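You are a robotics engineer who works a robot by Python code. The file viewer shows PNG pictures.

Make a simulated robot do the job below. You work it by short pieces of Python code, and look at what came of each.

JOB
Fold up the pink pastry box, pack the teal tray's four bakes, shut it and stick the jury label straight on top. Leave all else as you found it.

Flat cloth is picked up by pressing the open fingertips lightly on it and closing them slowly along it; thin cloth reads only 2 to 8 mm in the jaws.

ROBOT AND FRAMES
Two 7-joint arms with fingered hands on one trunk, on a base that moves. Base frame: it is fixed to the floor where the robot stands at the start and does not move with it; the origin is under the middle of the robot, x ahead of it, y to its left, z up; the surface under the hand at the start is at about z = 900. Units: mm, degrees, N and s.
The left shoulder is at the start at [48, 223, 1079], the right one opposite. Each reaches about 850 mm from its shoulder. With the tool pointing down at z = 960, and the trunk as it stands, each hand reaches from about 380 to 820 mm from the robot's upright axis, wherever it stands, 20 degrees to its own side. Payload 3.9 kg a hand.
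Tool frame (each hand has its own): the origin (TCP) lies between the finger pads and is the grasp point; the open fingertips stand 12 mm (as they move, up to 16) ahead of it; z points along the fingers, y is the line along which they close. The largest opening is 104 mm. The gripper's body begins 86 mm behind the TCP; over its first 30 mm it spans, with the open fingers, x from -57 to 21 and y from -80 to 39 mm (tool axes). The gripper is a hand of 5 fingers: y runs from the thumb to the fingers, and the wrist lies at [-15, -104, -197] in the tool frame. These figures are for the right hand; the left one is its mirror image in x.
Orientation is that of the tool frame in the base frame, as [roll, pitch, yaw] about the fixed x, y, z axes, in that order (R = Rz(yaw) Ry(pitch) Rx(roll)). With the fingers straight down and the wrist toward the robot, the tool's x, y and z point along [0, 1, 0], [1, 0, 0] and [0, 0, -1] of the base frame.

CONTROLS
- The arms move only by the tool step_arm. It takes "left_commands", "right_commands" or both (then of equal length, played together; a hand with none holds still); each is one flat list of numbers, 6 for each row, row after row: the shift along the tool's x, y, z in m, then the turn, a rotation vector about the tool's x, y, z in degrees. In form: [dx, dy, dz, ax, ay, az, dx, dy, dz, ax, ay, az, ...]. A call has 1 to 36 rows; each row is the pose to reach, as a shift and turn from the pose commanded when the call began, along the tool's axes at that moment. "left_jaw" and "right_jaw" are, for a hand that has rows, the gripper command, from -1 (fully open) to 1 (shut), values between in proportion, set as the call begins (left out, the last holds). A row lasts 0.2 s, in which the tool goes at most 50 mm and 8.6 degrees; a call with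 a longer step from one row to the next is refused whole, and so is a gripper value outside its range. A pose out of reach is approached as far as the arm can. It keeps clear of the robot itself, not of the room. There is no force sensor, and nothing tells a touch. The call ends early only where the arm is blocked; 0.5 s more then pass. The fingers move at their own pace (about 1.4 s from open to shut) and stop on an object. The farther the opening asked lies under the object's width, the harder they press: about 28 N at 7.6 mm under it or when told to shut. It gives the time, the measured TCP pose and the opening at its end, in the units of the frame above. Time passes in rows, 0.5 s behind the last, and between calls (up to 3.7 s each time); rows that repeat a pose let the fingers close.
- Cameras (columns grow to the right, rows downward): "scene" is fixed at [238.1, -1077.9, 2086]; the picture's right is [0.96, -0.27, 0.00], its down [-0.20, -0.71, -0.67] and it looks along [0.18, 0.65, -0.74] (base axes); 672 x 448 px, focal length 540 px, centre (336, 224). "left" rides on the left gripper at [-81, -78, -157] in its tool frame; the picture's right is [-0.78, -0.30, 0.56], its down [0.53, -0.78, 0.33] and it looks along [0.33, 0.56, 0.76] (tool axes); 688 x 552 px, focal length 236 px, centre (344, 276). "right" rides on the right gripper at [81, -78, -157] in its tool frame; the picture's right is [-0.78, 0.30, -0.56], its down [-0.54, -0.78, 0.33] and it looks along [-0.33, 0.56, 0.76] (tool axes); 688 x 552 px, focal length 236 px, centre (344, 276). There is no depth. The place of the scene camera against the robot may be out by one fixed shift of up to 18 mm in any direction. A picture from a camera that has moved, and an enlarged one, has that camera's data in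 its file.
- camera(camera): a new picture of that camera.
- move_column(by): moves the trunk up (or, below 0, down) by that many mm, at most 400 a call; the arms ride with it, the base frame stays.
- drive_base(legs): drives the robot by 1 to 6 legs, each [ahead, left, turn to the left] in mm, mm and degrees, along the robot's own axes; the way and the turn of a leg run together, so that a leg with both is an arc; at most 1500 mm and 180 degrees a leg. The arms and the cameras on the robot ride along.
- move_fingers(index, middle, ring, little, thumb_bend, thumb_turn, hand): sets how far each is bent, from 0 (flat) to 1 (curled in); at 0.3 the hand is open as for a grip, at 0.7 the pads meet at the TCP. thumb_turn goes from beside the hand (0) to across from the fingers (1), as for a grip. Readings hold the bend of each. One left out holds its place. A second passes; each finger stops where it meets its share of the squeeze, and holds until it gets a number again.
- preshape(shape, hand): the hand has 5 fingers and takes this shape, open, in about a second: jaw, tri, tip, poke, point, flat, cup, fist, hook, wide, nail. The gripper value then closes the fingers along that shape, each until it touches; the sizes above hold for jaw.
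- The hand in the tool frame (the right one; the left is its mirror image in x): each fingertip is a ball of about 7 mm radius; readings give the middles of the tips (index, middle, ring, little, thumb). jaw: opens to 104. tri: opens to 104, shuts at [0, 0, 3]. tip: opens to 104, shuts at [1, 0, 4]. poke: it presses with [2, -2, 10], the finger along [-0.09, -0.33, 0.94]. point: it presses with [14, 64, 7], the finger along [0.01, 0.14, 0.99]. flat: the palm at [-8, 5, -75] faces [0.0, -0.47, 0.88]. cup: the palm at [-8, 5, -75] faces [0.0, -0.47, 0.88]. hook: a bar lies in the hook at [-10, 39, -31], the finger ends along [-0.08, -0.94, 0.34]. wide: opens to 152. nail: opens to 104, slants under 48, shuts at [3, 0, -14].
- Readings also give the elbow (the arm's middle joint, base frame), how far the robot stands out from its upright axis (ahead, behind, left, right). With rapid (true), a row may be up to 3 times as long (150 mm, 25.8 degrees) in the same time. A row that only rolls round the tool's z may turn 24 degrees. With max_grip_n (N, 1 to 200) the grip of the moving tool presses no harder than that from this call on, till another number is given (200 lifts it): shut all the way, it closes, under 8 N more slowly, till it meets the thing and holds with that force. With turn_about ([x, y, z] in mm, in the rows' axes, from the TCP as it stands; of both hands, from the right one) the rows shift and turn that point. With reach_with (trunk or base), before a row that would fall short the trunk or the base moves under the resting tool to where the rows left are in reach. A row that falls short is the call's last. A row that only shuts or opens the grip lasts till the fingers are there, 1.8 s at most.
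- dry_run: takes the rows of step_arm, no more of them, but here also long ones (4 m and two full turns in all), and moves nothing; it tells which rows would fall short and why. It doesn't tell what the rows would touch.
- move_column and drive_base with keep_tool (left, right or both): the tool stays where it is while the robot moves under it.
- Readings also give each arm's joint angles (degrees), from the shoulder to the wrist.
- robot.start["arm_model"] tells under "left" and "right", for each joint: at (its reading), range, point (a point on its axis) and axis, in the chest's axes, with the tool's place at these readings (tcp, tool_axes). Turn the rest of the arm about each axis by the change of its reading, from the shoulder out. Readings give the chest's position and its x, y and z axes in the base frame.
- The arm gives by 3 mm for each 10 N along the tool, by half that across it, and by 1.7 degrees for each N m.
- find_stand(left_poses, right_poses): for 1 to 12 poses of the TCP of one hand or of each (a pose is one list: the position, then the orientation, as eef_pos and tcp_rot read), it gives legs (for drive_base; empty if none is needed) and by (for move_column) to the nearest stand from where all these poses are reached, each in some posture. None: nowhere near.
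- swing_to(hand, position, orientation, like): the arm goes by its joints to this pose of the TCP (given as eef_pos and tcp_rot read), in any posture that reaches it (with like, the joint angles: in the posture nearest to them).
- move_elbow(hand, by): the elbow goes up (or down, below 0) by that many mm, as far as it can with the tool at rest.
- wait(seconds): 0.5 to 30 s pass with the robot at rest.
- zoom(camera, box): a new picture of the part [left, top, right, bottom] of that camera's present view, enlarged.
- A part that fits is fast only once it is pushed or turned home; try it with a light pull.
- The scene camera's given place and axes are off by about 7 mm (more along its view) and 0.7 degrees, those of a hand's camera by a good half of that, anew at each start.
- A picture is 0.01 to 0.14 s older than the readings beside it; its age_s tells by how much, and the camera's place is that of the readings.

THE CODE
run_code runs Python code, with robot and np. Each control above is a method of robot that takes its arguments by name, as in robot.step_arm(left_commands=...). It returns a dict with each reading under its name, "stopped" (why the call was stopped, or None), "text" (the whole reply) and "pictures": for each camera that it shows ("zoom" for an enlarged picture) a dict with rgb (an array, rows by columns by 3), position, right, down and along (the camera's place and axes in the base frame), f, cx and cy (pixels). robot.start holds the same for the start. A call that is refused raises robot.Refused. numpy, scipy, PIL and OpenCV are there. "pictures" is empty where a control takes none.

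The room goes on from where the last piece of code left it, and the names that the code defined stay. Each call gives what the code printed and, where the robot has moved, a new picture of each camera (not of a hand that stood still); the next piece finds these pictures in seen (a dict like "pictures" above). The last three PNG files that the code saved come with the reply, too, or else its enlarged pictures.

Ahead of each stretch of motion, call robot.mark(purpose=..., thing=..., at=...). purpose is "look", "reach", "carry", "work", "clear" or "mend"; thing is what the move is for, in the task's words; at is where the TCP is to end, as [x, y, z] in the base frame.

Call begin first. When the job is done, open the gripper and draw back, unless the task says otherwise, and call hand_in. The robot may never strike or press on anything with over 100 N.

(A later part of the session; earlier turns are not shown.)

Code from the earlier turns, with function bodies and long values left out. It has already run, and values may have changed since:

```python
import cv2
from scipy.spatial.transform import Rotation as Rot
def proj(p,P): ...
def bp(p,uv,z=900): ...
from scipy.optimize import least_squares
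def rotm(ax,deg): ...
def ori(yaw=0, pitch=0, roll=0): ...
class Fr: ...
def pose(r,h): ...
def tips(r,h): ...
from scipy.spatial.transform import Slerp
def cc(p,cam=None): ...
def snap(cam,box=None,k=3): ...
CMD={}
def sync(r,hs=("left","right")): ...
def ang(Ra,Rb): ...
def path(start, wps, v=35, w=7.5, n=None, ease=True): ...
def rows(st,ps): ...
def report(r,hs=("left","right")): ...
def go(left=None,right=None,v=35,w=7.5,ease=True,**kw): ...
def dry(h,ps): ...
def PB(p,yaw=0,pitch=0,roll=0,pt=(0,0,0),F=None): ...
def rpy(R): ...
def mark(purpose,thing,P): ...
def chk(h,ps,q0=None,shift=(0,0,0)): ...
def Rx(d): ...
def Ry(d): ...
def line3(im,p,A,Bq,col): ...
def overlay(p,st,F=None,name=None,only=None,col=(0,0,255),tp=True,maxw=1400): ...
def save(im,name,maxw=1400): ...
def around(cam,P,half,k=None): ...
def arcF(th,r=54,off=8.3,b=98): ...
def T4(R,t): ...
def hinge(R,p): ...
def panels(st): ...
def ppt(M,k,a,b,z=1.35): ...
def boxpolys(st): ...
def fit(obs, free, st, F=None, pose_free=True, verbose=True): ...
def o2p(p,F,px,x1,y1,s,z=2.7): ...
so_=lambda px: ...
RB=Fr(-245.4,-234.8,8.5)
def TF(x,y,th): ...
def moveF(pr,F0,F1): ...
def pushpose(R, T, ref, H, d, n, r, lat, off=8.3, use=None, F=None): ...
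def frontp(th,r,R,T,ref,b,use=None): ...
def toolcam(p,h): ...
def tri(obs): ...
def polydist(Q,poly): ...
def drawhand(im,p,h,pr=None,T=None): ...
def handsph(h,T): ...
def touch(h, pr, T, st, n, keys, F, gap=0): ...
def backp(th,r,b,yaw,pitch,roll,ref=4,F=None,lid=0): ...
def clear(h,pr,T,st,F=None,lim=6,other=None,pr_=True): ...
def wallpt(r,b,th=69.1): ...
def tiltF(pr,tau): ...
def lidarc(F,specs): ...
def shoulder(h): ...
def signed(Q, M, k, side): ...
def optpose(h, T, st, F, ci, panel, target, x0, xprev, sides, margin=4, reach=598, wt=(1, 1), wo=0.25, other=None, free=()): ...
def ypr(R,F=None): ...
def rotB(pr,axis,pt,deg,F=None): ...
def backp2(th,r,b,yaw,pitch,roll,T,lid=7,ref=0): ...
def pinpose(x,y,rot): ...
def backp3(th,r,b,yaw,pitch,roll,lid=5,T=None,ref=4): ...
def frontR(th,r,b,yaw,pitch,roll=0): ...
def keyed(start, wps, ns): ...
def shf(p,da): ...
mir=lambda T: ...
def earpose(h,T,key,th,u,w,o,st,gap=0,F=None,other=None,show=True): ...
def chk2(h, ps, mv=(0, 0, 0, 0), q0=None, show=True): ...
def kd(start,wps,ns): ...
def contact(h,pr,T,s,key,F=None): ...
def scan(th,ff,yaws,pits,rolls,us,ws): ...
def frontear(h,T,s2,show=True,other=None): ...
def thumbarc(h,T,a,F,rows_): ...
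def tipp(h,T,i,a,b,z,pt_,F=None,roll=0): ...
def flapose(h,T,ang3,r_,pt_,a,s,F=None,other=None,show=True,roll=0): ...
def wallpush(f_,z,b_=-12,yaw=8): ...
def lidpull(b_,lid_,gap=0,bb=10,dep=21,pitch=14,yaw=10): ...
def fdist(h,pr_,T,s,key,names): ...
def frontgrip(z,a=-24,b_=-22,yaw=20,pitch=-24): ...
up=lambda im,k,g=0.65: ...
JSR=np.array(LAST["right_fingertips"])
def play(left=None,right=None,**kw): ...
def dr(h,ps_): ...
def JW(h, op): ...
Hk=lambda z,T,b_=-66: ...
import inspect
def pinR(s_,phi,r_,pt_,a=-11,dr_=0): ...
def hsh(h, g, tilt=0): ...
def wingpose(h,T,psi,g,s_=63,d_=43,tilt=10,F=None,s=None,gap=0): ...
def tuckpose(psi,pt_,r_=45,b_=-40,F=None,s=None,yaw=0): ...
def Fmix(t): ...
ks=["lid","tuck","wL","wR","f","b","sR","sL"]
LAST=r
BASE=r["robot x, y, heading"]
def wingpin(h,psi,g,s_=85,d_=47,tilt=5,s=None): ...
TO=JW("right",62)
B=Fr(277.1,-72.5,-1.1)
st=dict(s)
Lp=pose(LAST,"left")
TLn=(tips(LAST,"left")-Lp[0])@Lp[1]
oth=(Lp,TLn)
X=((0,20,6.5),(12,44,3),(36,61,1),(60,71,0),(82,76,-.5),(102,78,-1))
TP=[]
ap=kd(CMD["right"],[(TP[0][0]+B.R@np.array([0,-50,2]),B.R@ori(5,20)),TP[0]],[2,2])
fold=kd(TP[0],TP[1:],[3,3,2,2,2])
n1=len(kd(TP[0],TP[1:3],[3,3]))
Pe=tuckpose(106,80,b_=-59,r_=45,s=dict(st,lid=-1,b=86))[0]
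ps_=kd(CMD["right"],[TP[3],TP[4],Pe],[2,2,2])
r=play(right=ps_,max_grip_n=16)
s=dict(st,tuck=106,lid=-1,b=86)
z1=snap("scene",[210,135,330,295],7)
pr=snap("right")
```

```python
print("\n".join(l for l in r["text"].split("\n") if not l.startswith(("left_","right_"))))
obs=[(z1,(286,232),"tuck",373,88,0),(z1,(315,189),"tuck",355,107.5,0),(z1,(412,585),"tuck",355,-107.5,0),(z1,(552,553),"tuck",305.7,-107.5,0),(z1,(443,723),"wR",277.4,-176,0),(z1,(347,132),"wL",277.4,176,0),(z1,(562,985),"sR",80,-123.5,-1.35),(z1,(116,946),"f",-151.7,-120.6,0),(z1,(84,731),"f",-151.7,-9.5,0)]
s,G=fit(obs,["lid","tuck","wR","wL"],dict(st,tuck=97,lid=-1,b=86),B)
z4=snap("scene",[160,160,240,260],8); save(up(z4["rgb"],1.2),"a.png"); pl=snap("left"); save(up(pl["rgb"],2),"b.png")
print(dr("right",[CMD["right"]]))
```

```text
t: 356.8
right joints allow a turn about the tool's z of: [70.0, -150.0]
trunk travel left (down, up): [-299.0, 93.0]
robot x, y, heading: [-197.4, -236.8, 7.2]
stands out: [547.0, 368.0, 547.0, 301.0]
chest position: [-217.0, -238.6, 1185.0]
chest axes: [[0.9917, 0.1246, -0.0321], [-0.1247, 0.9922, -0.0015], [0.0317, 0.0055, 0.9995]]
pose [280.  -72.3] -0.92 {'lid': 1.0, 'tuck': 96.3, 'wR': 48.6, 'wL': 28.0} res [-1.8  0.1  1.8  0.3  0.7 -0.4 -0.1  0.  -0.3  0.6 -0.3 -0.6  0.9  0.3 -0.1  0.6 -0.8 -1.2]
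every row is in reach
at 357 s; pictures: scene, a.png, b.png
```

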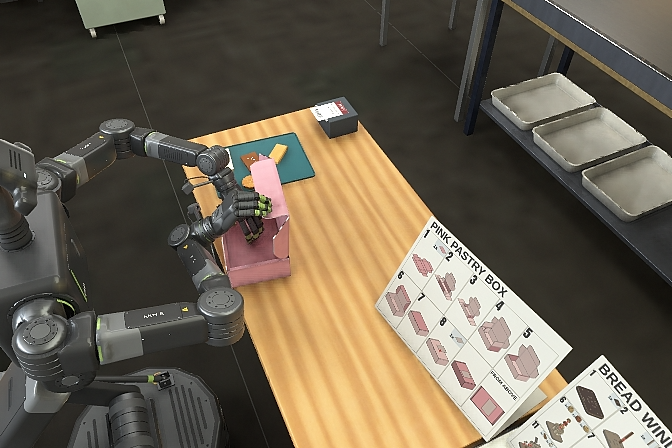

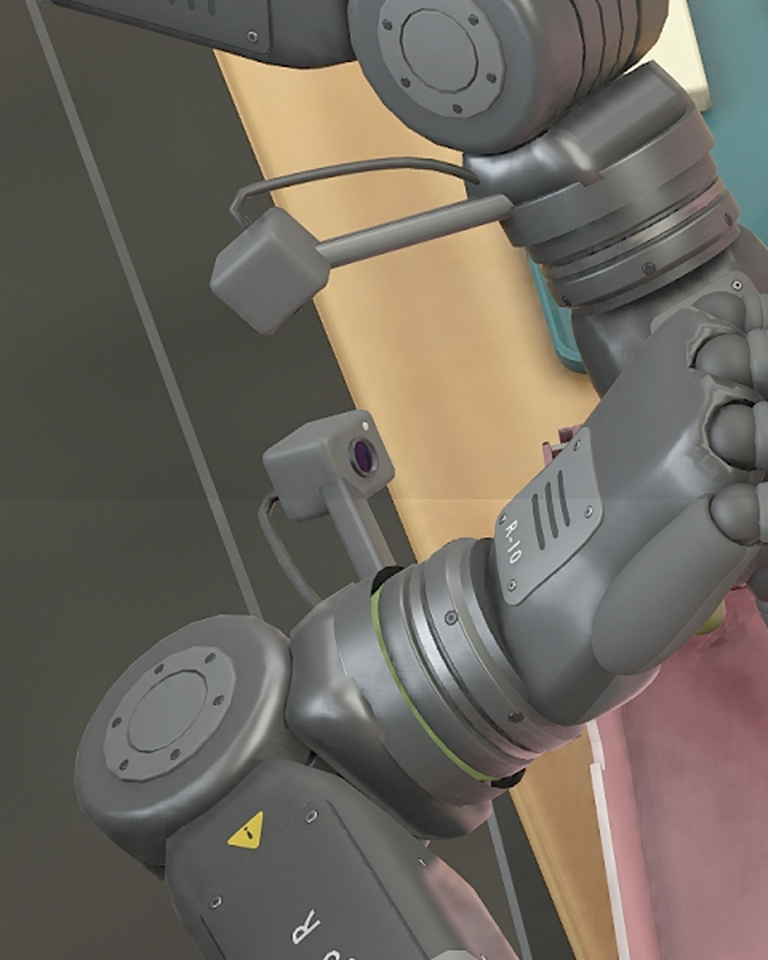

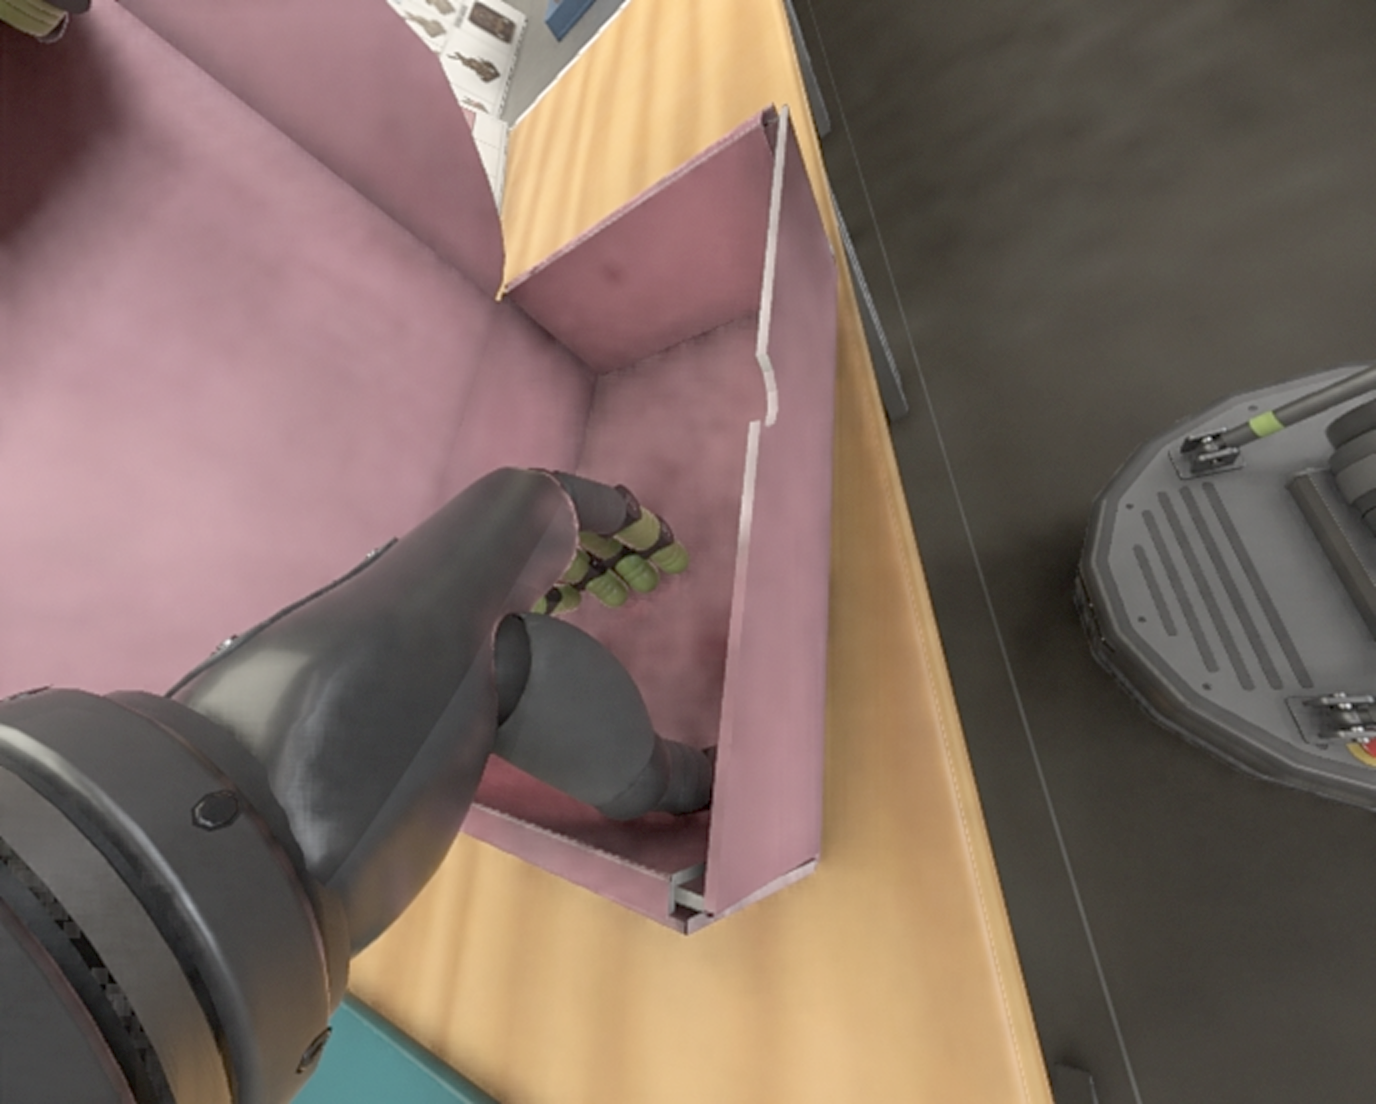

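```python
B=G; st=dict(s,tuck=48)
Rw=(B.w([-45,-385,185]),rotm([0,0,1],8)@B.R@hsh("right",52,20))
W=[PB([40,-62,252],0,74),PB([2,-85,270],2,68),(B.w([-35,-220,245]),None),Rw]
sl=Slerp([0,1],Rot.from_matrix(np.array([W[1][1],Rw[1]]))); W[2]=(W[2][0],sl(0.45).as_matrix())
RPth=kd(CMD["right"],W,[2,2,4,5]); n=len(RPth); print(n)
Lup=[PB([-28,54,30],-61,0),PB([-30,52,100],-55,0),PB([-40,75,135],-35,0)]
LPth=[CMD["left"]]*4+kd(CMD["left"],Lup,[2,3,n-9])
print(len(LPth))
for i,(Pr,Pl) in enumerate(zip(RPth,LPth)):
    print(i,end=""); clear("right",Pr,TO,dict(st,tuck=(80,62,48)[min(i,2)]),lim=10,other=(Pl,TLn)); print("   L",end=""); clear("left",Pl,JW("left",52 if i>4 else 70),st,lim=8)
print(chk2("right",RPth,show=False),chk2("left",LPth,show=False),dr("right",RPth))
```

```text
15
15
0   cam/other cam 26
   L   thumb3/base+ -9; thumb3/table -7; thumb2/iL- 2; thumb2/efL+ 5; thumb2/sL+ 8
1   
   L   thumb3/base+ -9; thumb3/table -7; thumb2/iL- 2; thumb2/efL+ 5; thumb2/sL+ 8
2   
   L   thumb3/base+ -9; thumb3/table -7; thumb2/iL- 2; thumb2/efL+ 5; thumb2/sL+ 8
3   
   L   thumb3/base+ -9; thumb3/table -7; thumb2/iL- 2; thumb2/efL+ 5; thumb2/sL+ 8
4   
   L   thumb3/base+ 2; thumb3/table 4; thumb2/iL- 6
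5   
   L   
6   
   L   
7   
   L   
8   
   L   
9   
   L   
10   
   L   
11   
   L   
12   
   L   
13   
   L   
14   
   L   
[23, 21, 20, 20, 19, 14, 8, 2, -99, -99, -99, -99, -99, -99, -99] [45, 45, 45, 45, 45, 45, 43, 41, 40, 39, 37, 36, 35, 33, 32] right hand would fall short: row 9, 10, 11, 12, 13, 14, 15 (row 9: joint 4 at its end (1 is at the shoulder); short by 19.0 mm and 4.0 degrees; the last pose is in reach
at 357 s; pictures: scene
```

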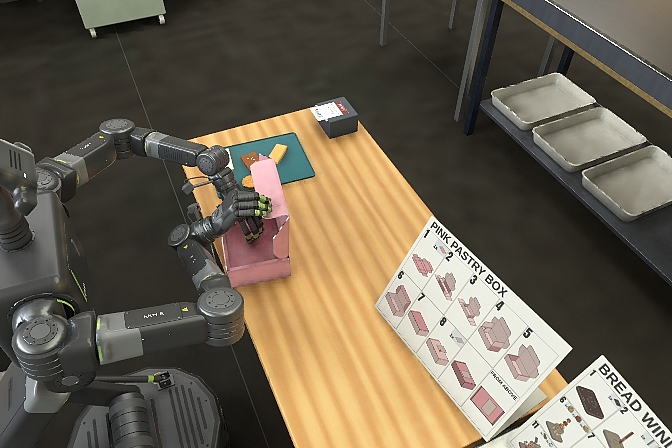

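```python
Rw=(B.w([35,-250,200]),B.R@hsh("right",52,25))
W=[PB([42,-62,252],0,74),PB([10,-90,272],2,68),(B.w([15,-185,258]),None),Rw]
sl=Slerp([0,1],Rot.from_matrix(np.array([W[1][1],Rw[1]]))); W[2]=(W[2][0],sl(0.45).as_matrix())
RPth=kd(CMD["right"],W,[2,2,4,5]); n=len(RPth); print(n)
LPth=[CMD["left"]]*4+kd(CMD["left"],Lup,[2,3,n-9])
for i,(Pr,Pl) in enumerate(zip(RPth,LPth)):
    print(i,B.l(Pr[0]).round(),end=""); clear("right",Pr,TO,dict(st,tuck=(80,62,48)[min(i,2)]),lim=15,other=(Pl,TLn))
print(chk2("right",RPth,show=False),chk2("left",LPth,show=False),dr("right",RPth))
SF=B.w([-455,0,0]); print(RB.l(SF)); d=rotm([0,0,1],-BASE[2])@(SF-np.array([BASE[0],BASE[1],SF[2]])); MV=(d[0],d[1],2-BASE[2]); print(MV)
for t in (0,.5,1): chk2("right",[Rw],mv=tuple(np.array(MV)*t)+(0,))
```

```text
15
0 [ 45. -60. 237.]   cam/other cam 26
1 [ 42. -62. 252.]   
2 [ 25. -73. 265.]   
3 [ 10. -90. 272.]   
4 [  10. -108.  271.]   
5 [  11. -128.  269.]   
6 [  12. -149.  266.]   
7 [  14. -169.  262.]   
8 [  15. -185.  258.]   
9 [  17. -199.  253.]   
10 [  19. -211.  245.]   
11 [  23. -223.  236.]   
12 [  26. -234.  225.]   
13 [  31. -243.  213.]   
14 [  35. -250.  200.]   
[23, 21, 21, 21, 20, 19, 16, 14, 12, 10, 9, 8, 8, 8, 8] [45, 45, 45, 45, 45, 45, 43, 41, 40, 39, 37, 36, 35, 33, 32] every row is in reach
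[ 94.8 157.5   0. ]
(np.float64(43.50827918487033), np.float64(167.4963498650383), -5.1)
 ok 8 [ 27   2 -18 136 -21 -95  91] elbow [-270. -371.   -4.] wrist [-175. -282.  270.]
 ok 4 [ 26  23 -12 140   1 -94 102] elbow [-271. -419.   17.] wrist [-175. -282.  270.]
 ok 5 [ 18  45  -2 139  20 -80 111] elbow [-327. -448.   67.] wrist [-175. -282.  270.]
at 357 s; pictures: scene
```

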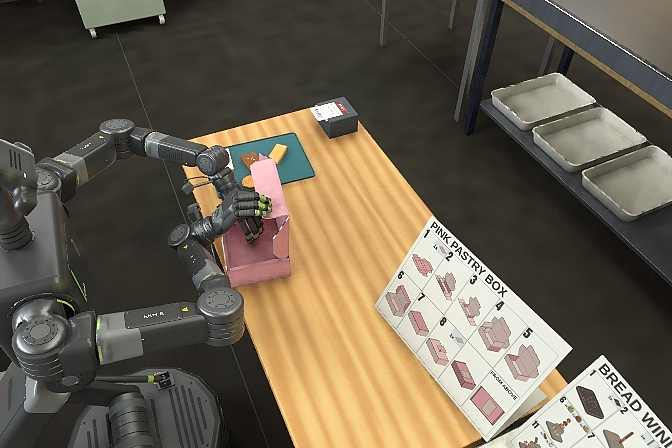

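```python
Rw=(B.w([65,-262,195]),B.R@hsh("right",42,22))
W=[PB([42,-62,252],0,74),PB([10,-90,272],2,68),(B.w([22,-190,258]),None),Rw]
sl=Slerp([0,1],Rot.from_matrix(np.array([W[1][1],Rw[1]]))); W[2]=(W[2][0],sl(0.45).as_matrix())
RPth=kd(CMD["right"],W,[2,2,4,5]); n=len(RPth)
SF=B.w([-468,0,0]); d=rotm([0,0,1],-BASE[2])@(SF-np.array([BASE[0],BASE[1],SF[2]])); MV=(d[0],d[1],2-BASE[2]); print(MV,RB.l(SF))
c1=chk2("right",RPth,show=False); c2=[chk2("right",[Rw],mv=tuple(np.array(MV)*t)+(0,),show=False)[0] for t in (0,.5,1)]; t_=dr("right",RPth); print(c1,c2,t_)
LPth=[CMD["left"]]*4+kd(CMD["left"],Lup,[2,3,n-9])
cl=min([o[0] for P in RPth[2:] for o in clear("right",P,TO,st,lim=15,pr_=False)]+[99]); print(cl)
if min(c1)>5 and "every" in t_ and cl>8:
    mark("clear","tuck flap of the lid",Rw[0])
    r=play(right=RPth,left=LPth,right_jaw=-0.2,max_grip_n=200)
    ps=snap("scene",[190,120,350,300],6); save(overlay(ps,st,only=ks),"a.png")
```

```text
(np.float64(30.635328000032988), np.float64(169.30939365733738), -5.1) [ 82.  159.6   0. ]
[23, 21, 21, 21, 21, 18, 15, 12, 10, 9, 8, 8, 9, 10, 12] [12, 12, 18] every row is in reach
99
t 361.1 stopped None
left B: [-40.   72.4 140.3] err [ 0.  -2.6  5.3] rot err [-0.1 -0.4  0.4] w 70.5 bend [0.42, 0.42, 0.42, 0.42, 0.43, 0.99] q [ 82  58 -68 113  83 -68  12]
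right B: [  68.  -261.6  194.1] err [ 3.   0.4 -0.9] rot err [ 0.2  0.2 -0.1] w 62.5 bend [0.46, 0.46, 0.46, 0.45, 0.46, 1.0] q [ 32  28 -22 132   5 -82 111]
at 361 s; pictures: scene, right, left, a.png
```

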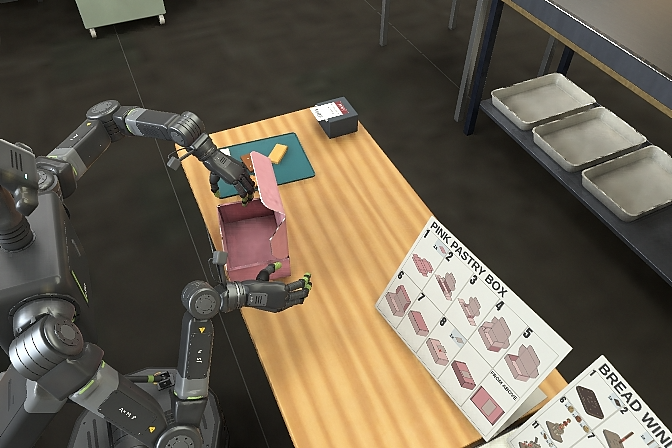

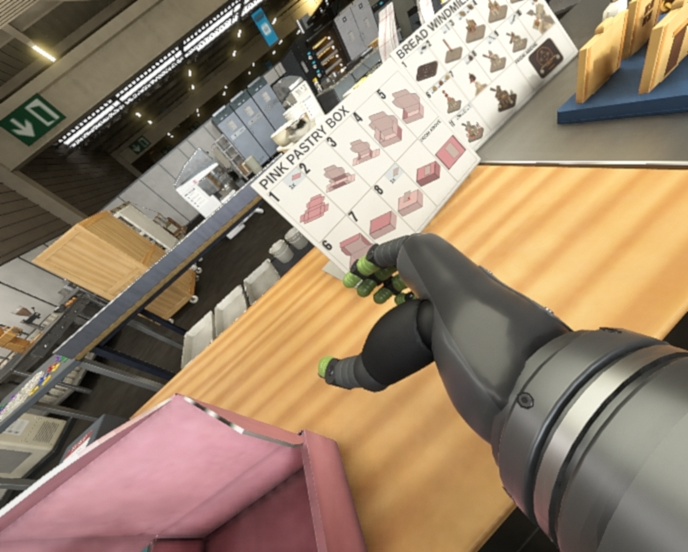

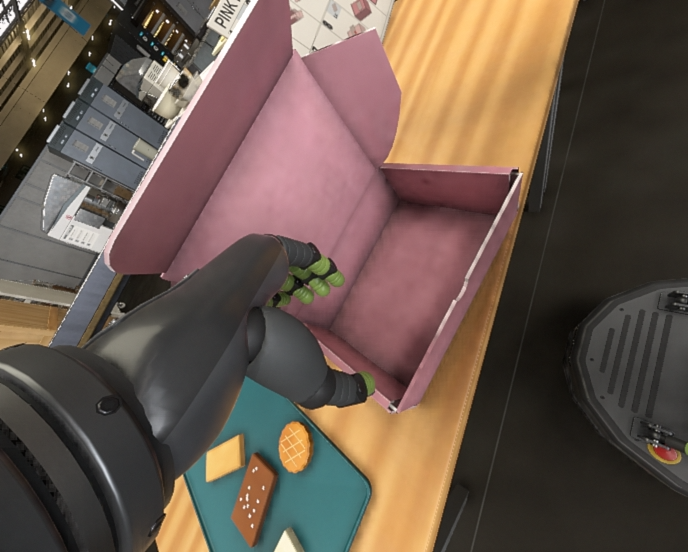

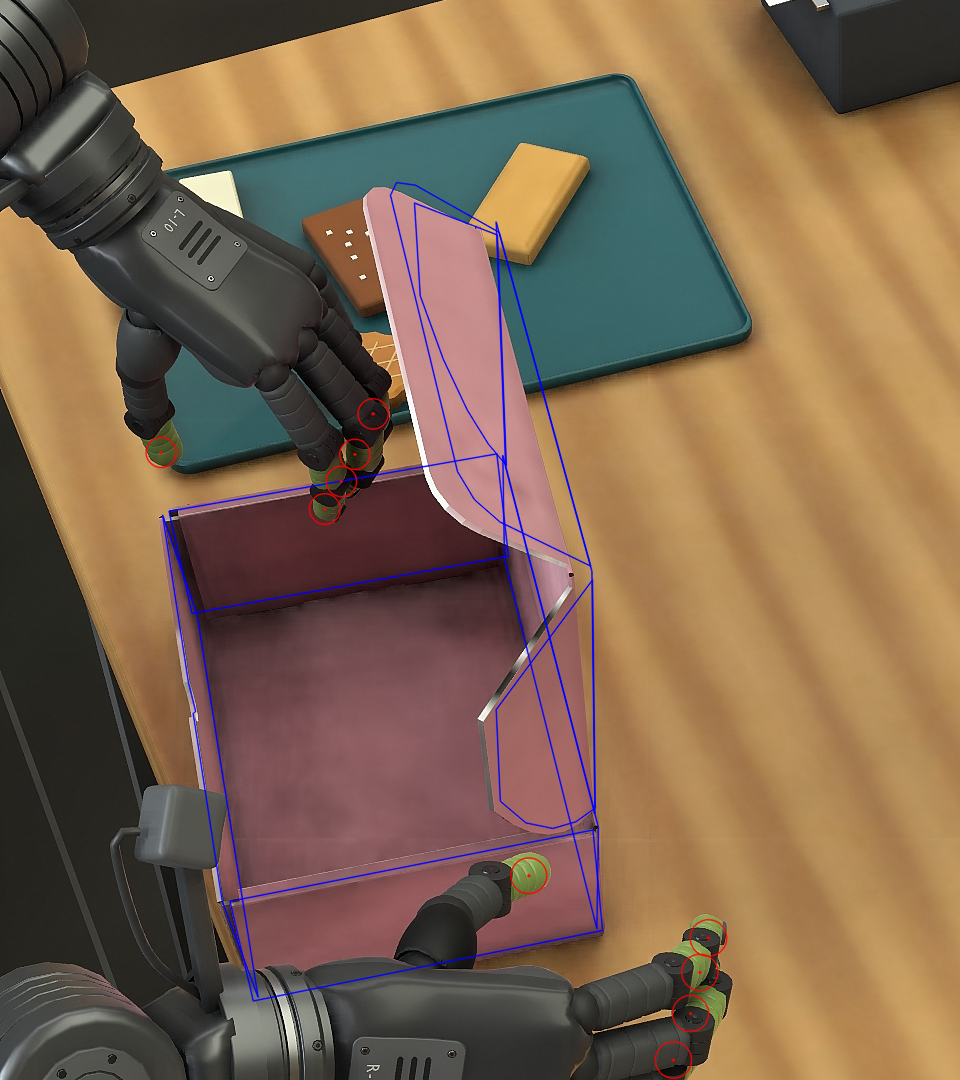

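```python
sync(LAST)
zl=snap("left",[195,410,330,552],6); save(up(zl["rgb"],1.2,.8),"a.png"); print(zl["rgb"].shape)
zs=snap("scene",[215,135,295,195],12); save(up(zs["rgb"],1.2,.8),"b.png"); print(zs["rgb"].shape)
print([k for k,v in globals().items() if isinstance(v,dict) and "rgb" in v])
```

```text
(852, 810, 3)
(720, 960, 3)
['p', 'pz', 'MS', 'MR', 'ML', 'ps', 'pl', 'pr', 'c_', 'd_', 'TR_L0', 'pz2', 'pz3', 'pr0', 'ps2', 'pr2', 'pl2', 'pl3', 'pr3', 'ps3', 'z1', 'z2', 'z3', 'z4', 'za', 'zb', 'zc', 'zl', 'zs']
at 361 s; pictures: a.png, b.png
```

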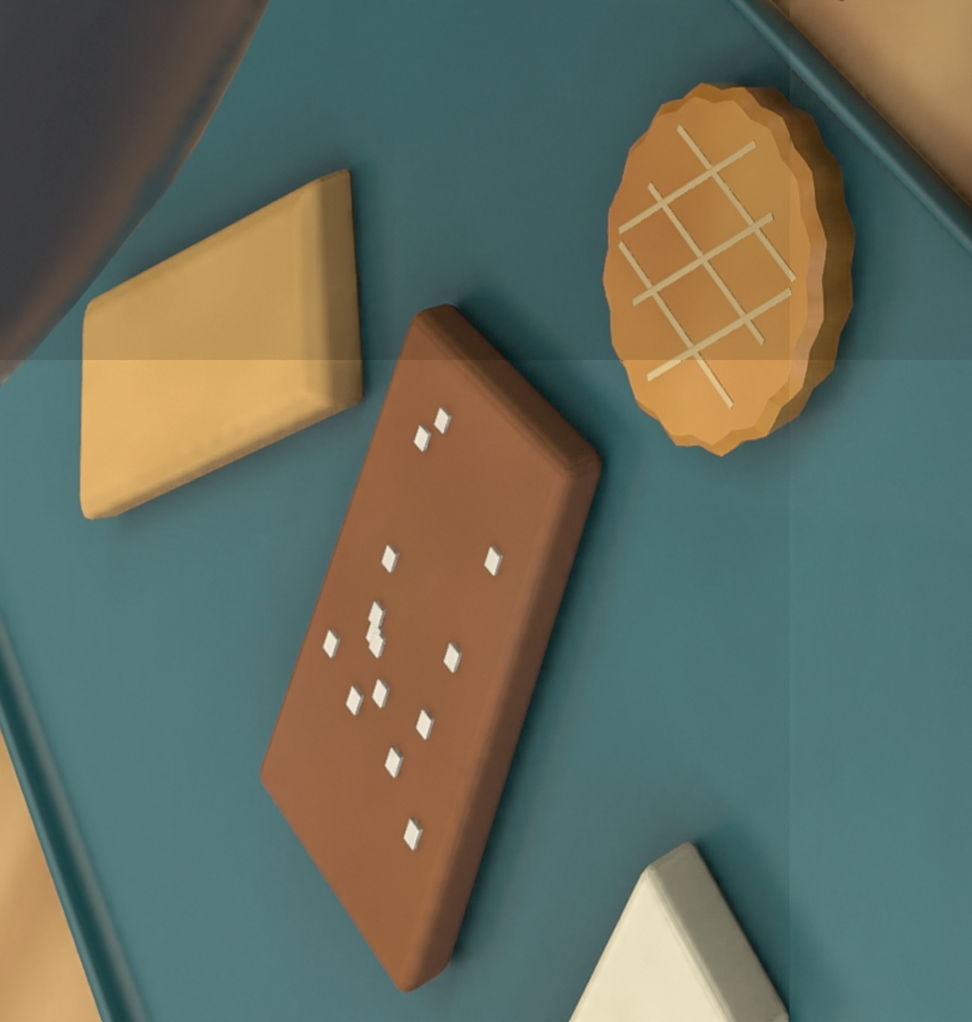

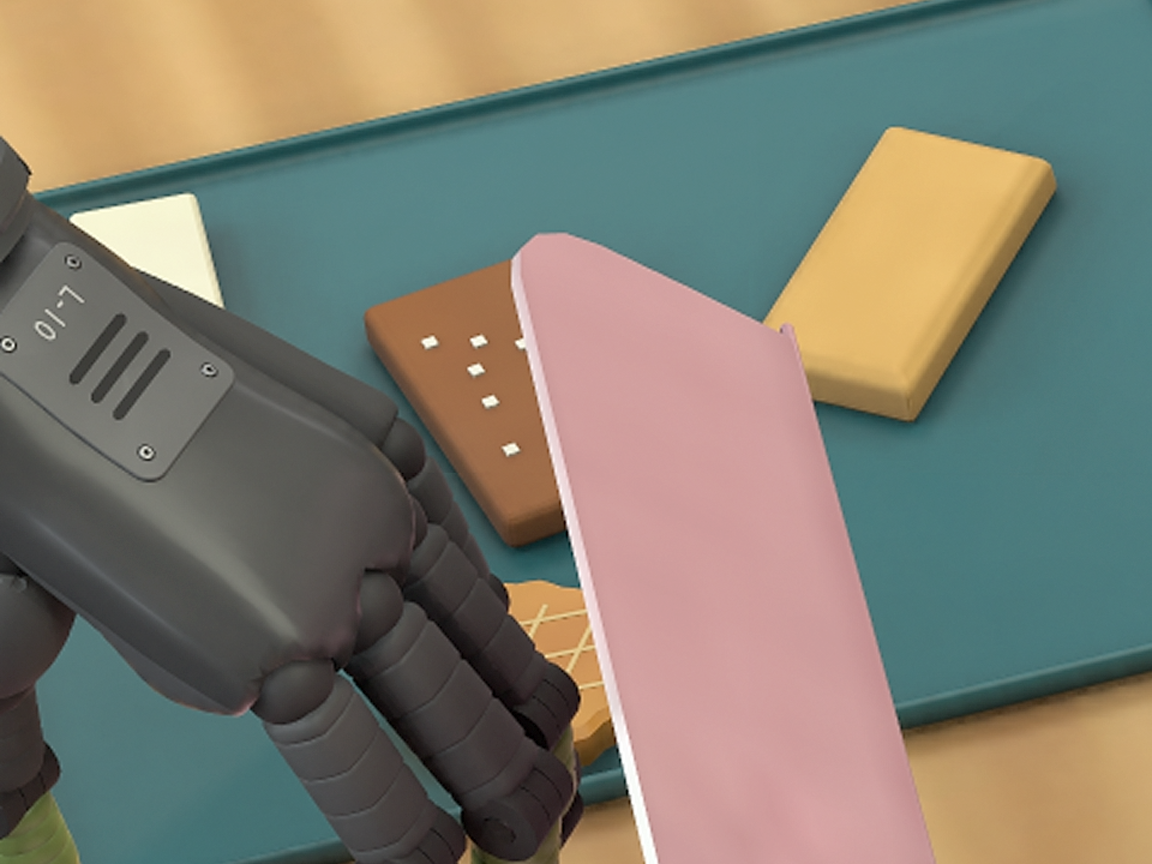

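```python
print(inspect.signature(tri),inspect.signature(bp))
s5=snap("scene",[170,140,340,340],5); s8=snap("scene",[210,135,310,295],8)
k=1.2
def T2(pa,ua,pb,ub):
    def res(x): 
        o=[]
        for p,u in ((pa,ua),(pb,ub)):
            q,z=proj(p,x); o+=list((q-np.array(u))*z/p["f"])
        return o
    so=least_squares(res,RB.w([650,420,15])); return RB.l(so.x).round(1),np.round(so.fun,1)
for ul,us in (((493,562),(511,449)),((452,657),(490,401)),((425,725),(475,370)),((394,762),(478,341)),((413,834),(430,342))): print(T2(zl,np.array(ul)/k,zs,np.array(us)/k))
print("tart",T2(zl,np.array((703,260))/k,s8,(326,368)))
print("brownie bottom",T2(zl,np.array((602,462))/k,zs,np.array((514,547))/k))
print("fin bottom",T2(zl,np.array((350,170))/k,zs,np.array((911,420))/k))
print("bar bottom",T2(zl,np.array((692,843))/k,s5,(319,158)),"top",T2(zl,np.array((645,872))/k,s5,(317,146)))
for nm,pts,z in (("bar",[(249,45),(291,42),(317,146),(275,152)],16),("brownie",[(352,80),(421,59),(474,128),(404,153)],14),("fin",[(533,20),(590,27),(537,108),(484,98)],14)):
    Q=np.array([RB.l(bp(s5,u,900+z)) for u in pts]); print(nm,Q[:,:2].round().tolist(),Q.mean(0).round(1),np.linalg.norm(Q-np.roll(Q,1,0),axis=1).round())
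```

```text
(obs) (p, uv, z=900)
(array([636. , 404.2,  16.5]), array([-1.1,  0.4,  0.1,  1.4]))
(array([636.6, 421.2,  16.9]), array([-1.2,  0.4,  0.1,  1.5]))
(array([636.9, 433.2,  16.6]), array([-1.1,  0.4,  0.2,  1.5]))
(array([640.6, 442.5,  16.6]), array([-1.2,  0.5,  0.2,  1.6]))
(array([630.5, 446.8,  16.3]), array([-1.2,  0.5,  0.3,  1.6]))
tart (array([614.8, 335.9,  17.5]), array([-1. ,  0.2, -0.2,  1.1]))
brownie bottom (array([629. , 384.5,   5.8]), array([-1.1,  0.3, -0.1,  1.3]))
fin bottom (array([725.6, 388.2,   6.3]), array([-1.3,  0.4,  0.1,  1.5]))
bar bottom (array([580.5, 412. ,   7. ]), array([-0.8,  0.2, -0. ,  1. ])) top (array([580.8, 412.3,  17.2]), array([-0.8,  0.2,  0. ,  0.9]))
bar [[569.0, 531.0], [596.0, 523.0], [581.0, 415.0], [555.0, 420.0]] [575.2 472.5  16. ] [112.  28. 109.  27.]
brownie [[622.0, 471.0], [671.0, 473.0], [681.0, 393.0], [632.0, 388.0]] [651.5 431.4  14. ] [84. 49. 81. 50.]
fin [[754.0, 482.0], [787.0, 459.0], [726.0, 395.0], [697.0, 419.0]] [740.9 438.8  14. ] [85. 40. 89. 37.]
at 361 s; pictures: 1298_zoom.png, 1299_zoom.png, 1300_zoom.png
```

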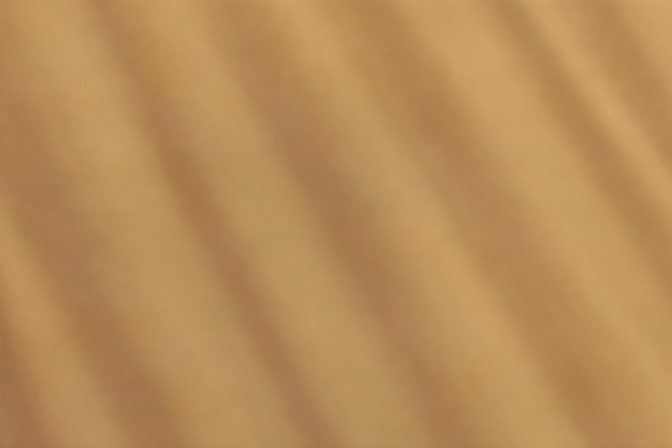

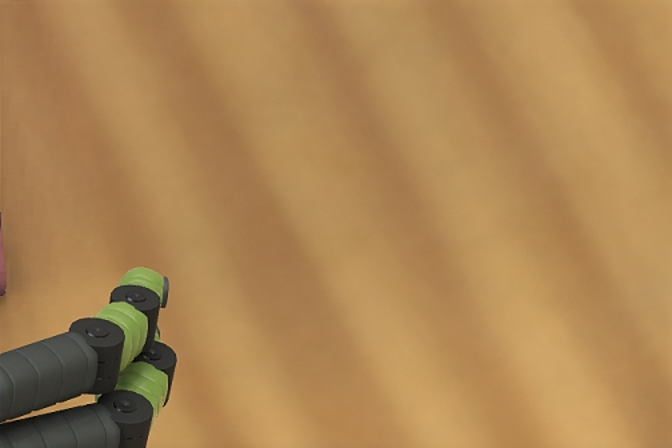

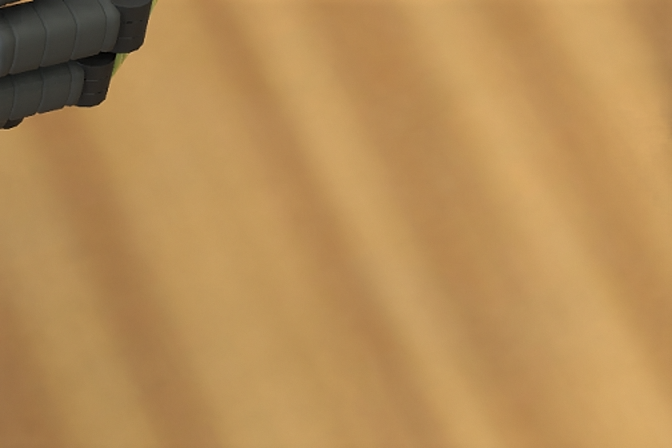

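```python
pl=snap("left")
obs=[(ps,(221,902),"f",-151.7,-120.6,0),(ps,(162,516),"f",-151.7,120.6,0),(ps,(192,718),"f",-151.7,-9.5,0),(ps,(603,934),"sR",80,-123.5,-1.35),(ps,(482,720),"wR",277.4,-176,0),(ps,(571,586),"wR",300,-112,0),(ps,(570,567),"tuck",305.7,-107.5,0),(ps,(365,204),"tuck",373,88,0),(ps,(427,470),"tuck",373,-88,0),
(pl,(521,174),"f",-151.7,-120.6,0),(pl,(397,411),"f",-151.7,120.6,0),(pl,(398,203),"base",77.6,-115.3,1.35),(pl,(376,29),"wR",277.4,-176,0),(pl,(332,327),"base",77.6,115.3,1.35)]
st,B=fit(obs,["f","lid","tuck","wR"],st,B)
BK={"bar":dict(c=(575,470),yaw=-7.5,w=28,L=110,to=(22,-43,0)),"financier":dict(c=(740,436),yaw=-43,w=40,L=87,to=(-33,52,0)),"brownie":dict(c=(651.5,429),yaw=7,w=51,L=82,to=(-33,-54,0)),"tart":dict(c=(615,337),yaw=-55,w=56,L=56,to=(30,58,-65))}
for n_,k_ in BK.items():
    pick=PB([*k_["c"],17],k_["yaw"],0,pt=(6,0,0),F=RB); put=PB([*k_["to"][:2],15.5],k_["to"][2],0,pt=(6,0,0))
    print(n_,chk2("left",[pick,put],mv=MV+(0,),show=False),end=""); clear("left",put,JW("left",k_["w"]+8),st,lim=14,other=(pose(LAST,"right"),TO))
# left hand before the drive, so that it rides to above the bar
o0=np.array([BASE[0],BASE[1],0]); Rm=rotm([0,0,1],MV[2]); o1=o0+rotm([0,0,1],BASE[2])@np.array([MV[0],MV[1],0])
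Pa=PB([565,455,115],-7.5,0,pt=(6,0,0),F=RB); Pb=(o0+Rm.T@(Pa[0]-o1),Rm.T@Pa[1]); print(B.l(Pb[0]),ypr(Pb[1]))
ps_=kd(CMD["left"],[PB([-62,140,130],-14,0),Pb],[3,3])
for P in ps_: print(B.l(P[0]).round(),end=""); clear("left",P,JW("left",60),st,lim=25)
print(chk2("left",ps_,show=False))
```

```text
pose [279.9 -74.4] -0.87 {'f': 86.2, 'lid': 5.0, 'tuck': 44.9, 'wR': 47.4} res [ 0.3  1.6 -0.1  1.3  0.3 -0.4  0.8  2.1 -0.2  2.3  0.   1.4 -0.9  2.1  0.7 -1.   2.   3.7 -0.7 -0.4 -1.3  2.7  2.4 -2.3 -0.7  2.3 -4.3  6.3]
bar [29, 30]   index3/base+ 2; index3/table 4; middle1/b+ 6
financier [52, 28]   thumb2/f+ -5; index3/base+ 2; index3/table 4; little1/iL- 14; little1/pL- 14
brownie [43, 28]   thumb2/f+ -10; index3/base+ 2; index3/table 4
tart [46, 52]   little2/b+ -9; little1/lid+ -6; index3/base+ 2; wrist/wL+ 3; index3/table 4; thumb2/iL- 8; thumb1/pL+ 11; thumb2/ebL+ 12; thumb2/efL+ 13
[-80.2 231.3 115. ] [ 7. -0.  0.]
[-48.  94. 137.]   
[-55. 116. 134.]   
[-62. 140. 130.]   
[-68. 167. 126.]   
[-75. 198. 121.]   
[-80. 231. 115.]   
[29, 26, 25, 24, 24, 25]
at 361 s; pictures: none, as the robot has not moved
```

```python
import itertools,time
from scipy.optimize import minimize
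names=["bar","financier","brownie","tart"]; DIM={"bar":(28,110),"financier":(40,87),"brownie":(51,82),"tart":(56,56)}
HS={}
for n_ in names:
    for ax in (0,1):
        w=DIM[n_][ax]
        if w<90:
            N,C,rr=handsph("left",JW("left",w+7)); m=C[:,2]>-215; HS[n_,ax]=(C[m][::1],rr[m][::1])
def rot2(t): c,s_=np.cos(np.radians(t)),np.sin(np.radians(t)); return np.array([[c,-s_],[s_,c]])
def outl(n_,x,ax):
    if n_=="tart": t=np.linspace(0,2*np.pi,24,endpoint=False); return x[:2]+28*np.c_[np.cos(t),np.sin(t)]
    hy,hx=DIM[n_][ax]/2,DIM[n_][1-ax]/2; t=np.linspace(-1,1,7)
    P=np.vstack([np.c_[t*hy,np.full(7,hx)],np.c_[t*hy,np.full(7,-hx)],np.c_[np.full(7,hy),t*hx],np.c_[np.full(7,-hy),t*hx]]); return x[:2]+P@rot2(x[2]).T
def sd(n_,x,ax,P):
    if n_=="tart": return np.linalg.norm(P-x[:2],axis=1)-28
    q=np.abs((P-x[:2])@rot2(x[2]))-[DIM[n_][ax]/2,DIM[n_][1-ax]/2]; return np.linalg.norm(np.maximum(q,0),axis=1)+np.minimum(q.max(1),0)
def margins(X,axs,order):
    X=X.reshape(4,3); o=[]; O=[outl(n_,X[i],axs[i]) for i,n_ in enumerate(names)]
    for k_,i in enumerate(order):
        n_=names[i]; C,rr=HS[n_,axs[i]]; xy=X[i,:2]+np.c_[C[:,1],C[:,0]-6]@rot2(X[i,2]).T; z=15-C[:,2]; up_=np.maximum(z-76,0)
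        for g in (77.6+np.minimum(z,76)*.07+xy[:,0],115.3-xy[:,1],115.3+xy[:,1]): o.append((np.where(g>0,np.hypot(g,up_),np.where(up_>0,up_,g))-rr).min())
        o.append((77.6+np.minimum(z,76)*.07-xy[:,0]-rr).min())
        o+=[O[i][:,0].min()+77.6-14,77.6-O[i][:,0].max()-3,115.3-np.abs(O[i][:,1]).max()-9]
        for j in order[:k_]:
            g=sd(names[j],X[j],axs[j],xy); o.append((np.hypot(np.maximum(g,0),np.maximum(z-14,0))+np.minimum(g,0)*(z<14)-rr).min())
            o.append(min(sd(names[j],X[j],axs[j],O[i]).min(),sd(n_,X[i],axs[i],O[j]).min())-3)
    return np.array(o)
rng=np.random.default_rng(0); best=[]; t0=time.time()
while time.time()-t0<100:
    axs=(0,0,int(rng.integers(2)),0); order=[0,1,2,3] if rng.random()<.4 else list(rng.permutation(4))
    q=np.array([[25,50],[25,-50],[-25,50],[-25,-50]])[rng.permutation(4)]
    X0=np.c_[q+rng.normal(0,8,(4,2)),[rng.choice([0,0,-90]),rng.choice([0,0,-90]),-90 if axs[2] else rng.choice([0,0,-90]),rng.choice([0,-45,-90])]].ravel()
    f=lambda X: np.log(np.exp(-margins(X,axs,order)/1.0).sum())
    so=minimize(f,X0,method="L-BFGS-B",bounds=[(-60,60),(-95,95),(-110,25)]*4,options=dict(maxiter=40,eps=0.05))
    best.append((round(margins(so.x,axs,order).min(),1),axs,[int(i) for i in order],so.x.reshape(4,3).round().tolist()))
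best.sort(key=lambda t:-t[0]); print(len(best))
for b_ in best[:10]: print(b_)
```

```text
49
(np.float64(2.3), (0, 0, 1, 0), [1, 0, 3, 2], [[-26.0, 48.0, -24.0], [-28.0, -57.0, 14.0], [23.0, -48.0, -77.0], [22.0, 38.0, 25.0]])
(np.float64(1.9), (0, 0, 1, 0), [3, 0, 1, 2], [[17.0, -27.0, -88.0], [-27.0, 52.0, 5.0], [24.0, 48.0, -85.0], [-26.0, -76.0, 19.0]])
(np.float64(1.3), (0, 0, 1, 0), [0, 1, 2, 3], [[24.0, 49.0, -0.0], [-28.0, -58.0, 8.0], [-31.0, 48.0, -85.0], [24.0, -55.0, -75.0]])
(np.float64(1.1), (0, 0, 1, 0), [1, 3, 0, 2], [[-7.0, 26.0, -90.0], [22.0, -58.0, 6.0], [-31.0, -51.0, -84.0], [16.0, 77.0, -33.0]])
(np.float64(0.2), (0, 0, 1, 0), [2, 1, 0, 3], [[-31.0, -51.0, 2.0], [26.0, -37.0, 14.0], [-35.0, 49.0, -88.0], [23.0, 59.0, -77.0]])
(np.float64(0.0), (0, 0, 1, 0), [1, 3, 2, 0], [[-34.0, 49.0, 15.0], [24.0, 56.0, 11.0], [-37.0, -52.0, -90.0], [21.0, -56.0, 11.0]])
(np.float64(0.0), (0, 0, 0, 0), [0, 1, 2, 3], [[-34.0, 20.0, 15.0], [27.0, -32.0, 24.0], [20.0, 61.0, 7.0], [-30.0, -73.0, 25.0]])
(np.float64(-0.1), (0, 0, 0, 0), [0, 1, 2, 3], [[-32.0, -49.0, 5.0], [22.0, 52.0, 12.0], [26.0, -53.0, -85.0], [-34.0, 58.0, -78.0]])
(np.float64(-0.3), (0, 0, 1, 0), [2, 3, 0, 1], [[-35.0, 38.0, 14.0], [26.0, -52.0, 25.0], [26.0, 48.0, -82.0], [-34.0, -52.0, -80.0]])
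(np.float64(-0.5), (0, 0, 0, 0), [3, 0, 1, 2], [[-31.0, -46.0, -2.0], [-28.0, 62.0, 0.0], [25.0, -58.0, 19.0], [25.0, 19.0, -85.0]])
at 361 s; pictures: none, as the robot has not moved
```

```python
axs=(0,0,1,0); order=[0,1,2,3]
X0=np.array([[24,46,0],[-27,-56,5],[-31,46,-88],[23,-55,-80.]]).ravel()
f=lambda X: 1.5*np.log(np.exp(-margins(X,axs,order)/1.5).sum())
so=minimize(f,X0,method="Powell",options=dict(maxiter=30)); X=so.x.reshape(4,3); print(X.round(1),np.sort(margins(so.x,axs,order))[:8].round(1))
BK["brownie"].update(yaw=-83,w=82,L=51); BK["tart"]["yaw"]=-65
for i,n_ in enumerate(names):
    k_=BK[n_]; k_["to"]=tuple(X[i])
    pick=PB([*k_["c"],17],k_["yaw"],0,pt=(6,0,0),F=RB); put=PB([*k_["to"][:2],15.5],k_["to"][2],0,pt=(6,0,0))
    print(n_,chk2("left",[pick,put],mv=MV+(0,),show=False),end=""); clear("left",put,JW("left",k_["w"]+7),st,lim=14,other=(pose(LAST,"right"),TO))
im=np.full((500,700,3),255,np.uint8); tp=lambda P: np.c_[350-P[:,1]*2.5,250-P[:,0]*2.5].astype(np.int32)
cv2.polylines(im,[tp(np.array([[77.6,115.3],[77.6,-115.3],[-77.6,-115.3],[-77.6,115.3]]))],True,(200,0,100),2)
for i,n_ in enumerate(names): cv2.polylines(im,[cv2.convexHull(tp(outl(n_,X[i],axs[i])))],True,(0,0,0),2)
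save(im,"a.png")
```

```text
[[ 26.7  45.7  17.1]
 [-27.7 -57.6   8.1]
 [-24.4  50.  -74.5]
 [ 23.9 -46.6 -84.3]] [1.9 2.1 2.3 2.8 3.  3.2 3.6 3.6]
bar [29, 26]   index3/base+ 2; index1/b+ 3; index3/table 4; index1/lid+ 12; little1/iL- 13; little1/pL+ 14
financier [52, 25]   index3/base+ 2; thumb2/f+ 2; index3/table 4
brownie [35, 42]   thumb3/base+ 2; thumb2/iL- 4; thumb3/table 4; thumb2/efL+ 7; thumb2/sL+ 10; thumb1/pL+ 10
tart [51, 36]   wrist/tuck+ -6; index3/base+ 2; wrist/lid+ 2; index3/table 4; little1/b+ 6; middle1/iR- 9; middle1/ebR+ 13
at 361 s; pictures: a.png
```

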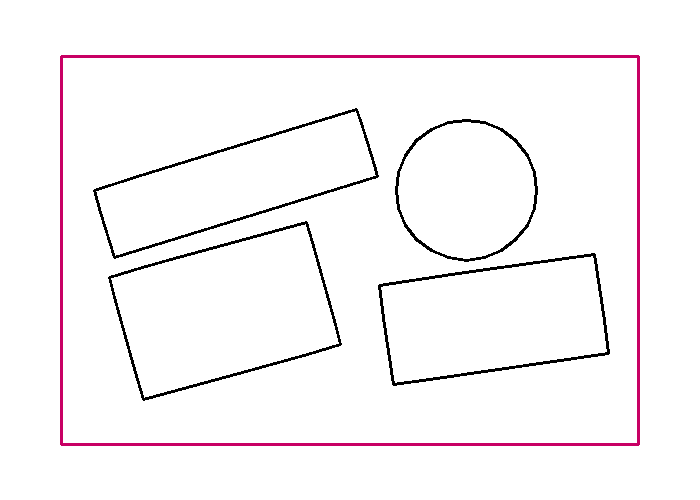

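```python
def putpose(n_,dz=0,da=0,F=None):
    F=F or B; k_=BK[n_]; a_,b_,yw,ln=k_["to"]; R=rotm([0,1,0],ln)@ori(yw,0,0); T=JW("left",k_["w"])
    pts=np.array([[6+sx*k_["L"]/2,sy*k_["w"]/2,k_.get("h",12.5)] for sx in (-1,1) for sy in (-1,1)])*([.8,.8,1] if n_=="tart" else 1)
    low=min((pts@R.T)[:,2].min(),(T@R.T)[:,2].min()-7.2); c=R@np.array([6,0,7.])
    return (F.w([a_-c[0]+da,b_-c[1],2.7-low+.5+dz]),F.R@R)
BK["bar"]["to"]=(27,46,2,-6); BK["financier"]["to"]=(-31,-54,2,6); BK["brownie"]["to"]=(-28,47,-84,0); BK["tart"]["to"]=(29,-52,-68,-7)
for n_ in names:
    P=putpose(n_); print(n_,B.l(P[0]).round(1),chk2("left",[P],mv=MV+(0,),show=False),end=""); clear("left",P,JW("left",BK[n_]["w"]+7),st,lim=14,other=(pose(LAST,"right"),TO))
mark("reach","white bar on the tray",Pa[0])
r=play(left=ps_,left_jaw=0.12)
v=rotm([0,0,1],-MV[2]/2)@np.array([MV[0],MV[1],0])
r=robot.drive_base(legs=[[float(v[0]),float(v[1]),float(MV[2])]],keep_tool="right")
LAST=r; BASE=r["robot x, y, heading"]; sync(r); print(BASE,RB.l([BASE[0],BASE[1],900]),r["stopped"],[l for l in r["text"].split("\n") if "short" in l]); report(r); print(RB.l(pose(r,"left")[0]))
```

```text
bar [26.5 40.  17.3] [30]   thumb3/base+ 1; thumb3/table 4; middle1/b+ 6
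financier [-30.1 -60.   17.9] [28]   thumb2/f+ 0; index3/base+ 1; index3/table 3
brownie [-34.   46.4  15.7] [46]   thumb3/base+ 2; thumb2/iL- 3; thumb3/table 5; thumb2/efL+ 7; thumb2/sL+ 10; thumb1/pL+ 10
tart [ 22.6 -54.2  18.6] [40]   little3/b+ -2; little1/lid+ 1; thumb3/base+ 3; thumb3/table 6; index1/iR- 7; index1/ebR+ 10; index1/sR+ 13
t 363.0 stopped None
left B: [-79.  233.4 115.6] err [1.2 2.1 0.6] rot err [0.2 0.  0. ] w 44.6 bend [0.52, 0.52, 0.52, 0.53, 0.53, 1.0] q [ 78  78 -69 120  67 -70  42]
right B: [  64.9 -258.7  193.7] err [-2.9  0.8 -0.4] rot err [-0.1 -0.1  0.3] w 62.5 bend [0.46, 0.46, 0.46, 0.45, 0.46, 1.0] q [ 32  28 -22 132   5 -82 110]
[-187.9, -66.4, 1.9] [ 81.8 158.1   0. ] None []
t 367.0 stopped None
left B: [-39.  367.2 116. ] err [0. 0. 0.] rot err [0. 0. 0.] w 44.6 bend [0.52, 0.52, 0.52, 0.53, 0.53, 1.0] q [ 78  78 -69 120  67 -70  43]
right B: [  64.  -258.5  194.3] err [0. 0. 0.] rot err [0. 0. 0.] w 62.5 bend [0.46, 0.46, 0.46, 0.45, 0.46, 1.0] q [ 17  48   1 127  34 -61 101]
[564.6 449.6 116. ]
at 367 s; pictures: scene, left
```

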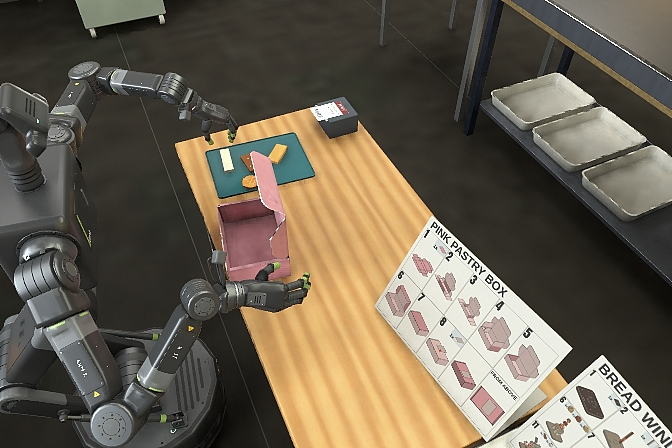

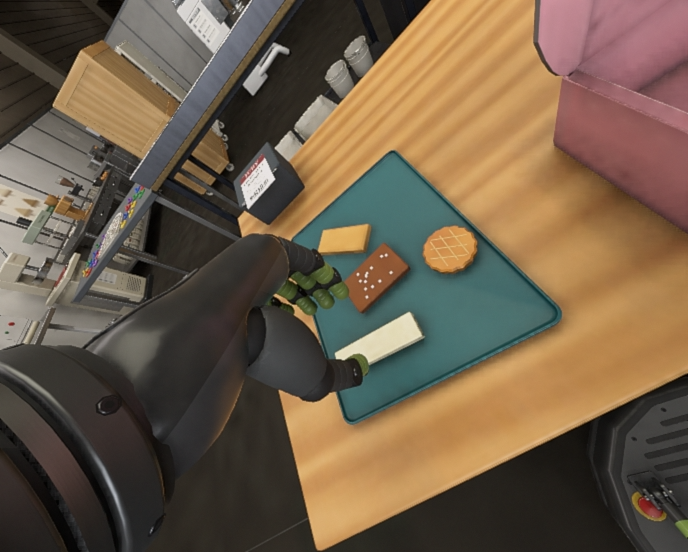

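```python
def bakeov(p,only=None,z0=4.5,z1=16):
    im=p["rgb"].copy()
    for n_,k_ in BK.items():
        if only and n_ not in only: continue
        G_=k_.get("F",RB)
        if n_=="tart": t=np.linspace(0,2*np.pi,25)[:-1]; P=np.c_[28*np.cos(t),28*np.sin(t)]
        else: P=np.array([[-1,-1],[1,-1],[1,1],[-1,1]])*[k_["w"]/2,k_["L"]/2]
        P=P@rot2(k_["yaw"]).T+k_["c"]
        for z,col in ((z0,(255,0,0)),(z1,(0,0,255))):
            W=G_.w(np.c_[P,np.full(len(P),z)])
            for i in range(len(W)): line3(im,p,W[i],W[(i+1)%len(W)],col)
    return im
zl2=snap("left",[310,210,490,390],6); save(bakeov(zl2),"a.png")
LB1=snap("left",[225,135,315,230],8); save(up(LB1["rgb"],1.3,.9),"b.png")
zs2=snap("scene",[215,135,295,195],12); save(bakeov(zs2),"c.png")
```

```text
at 367 s; pictures: a.png, b.png, c.png
```

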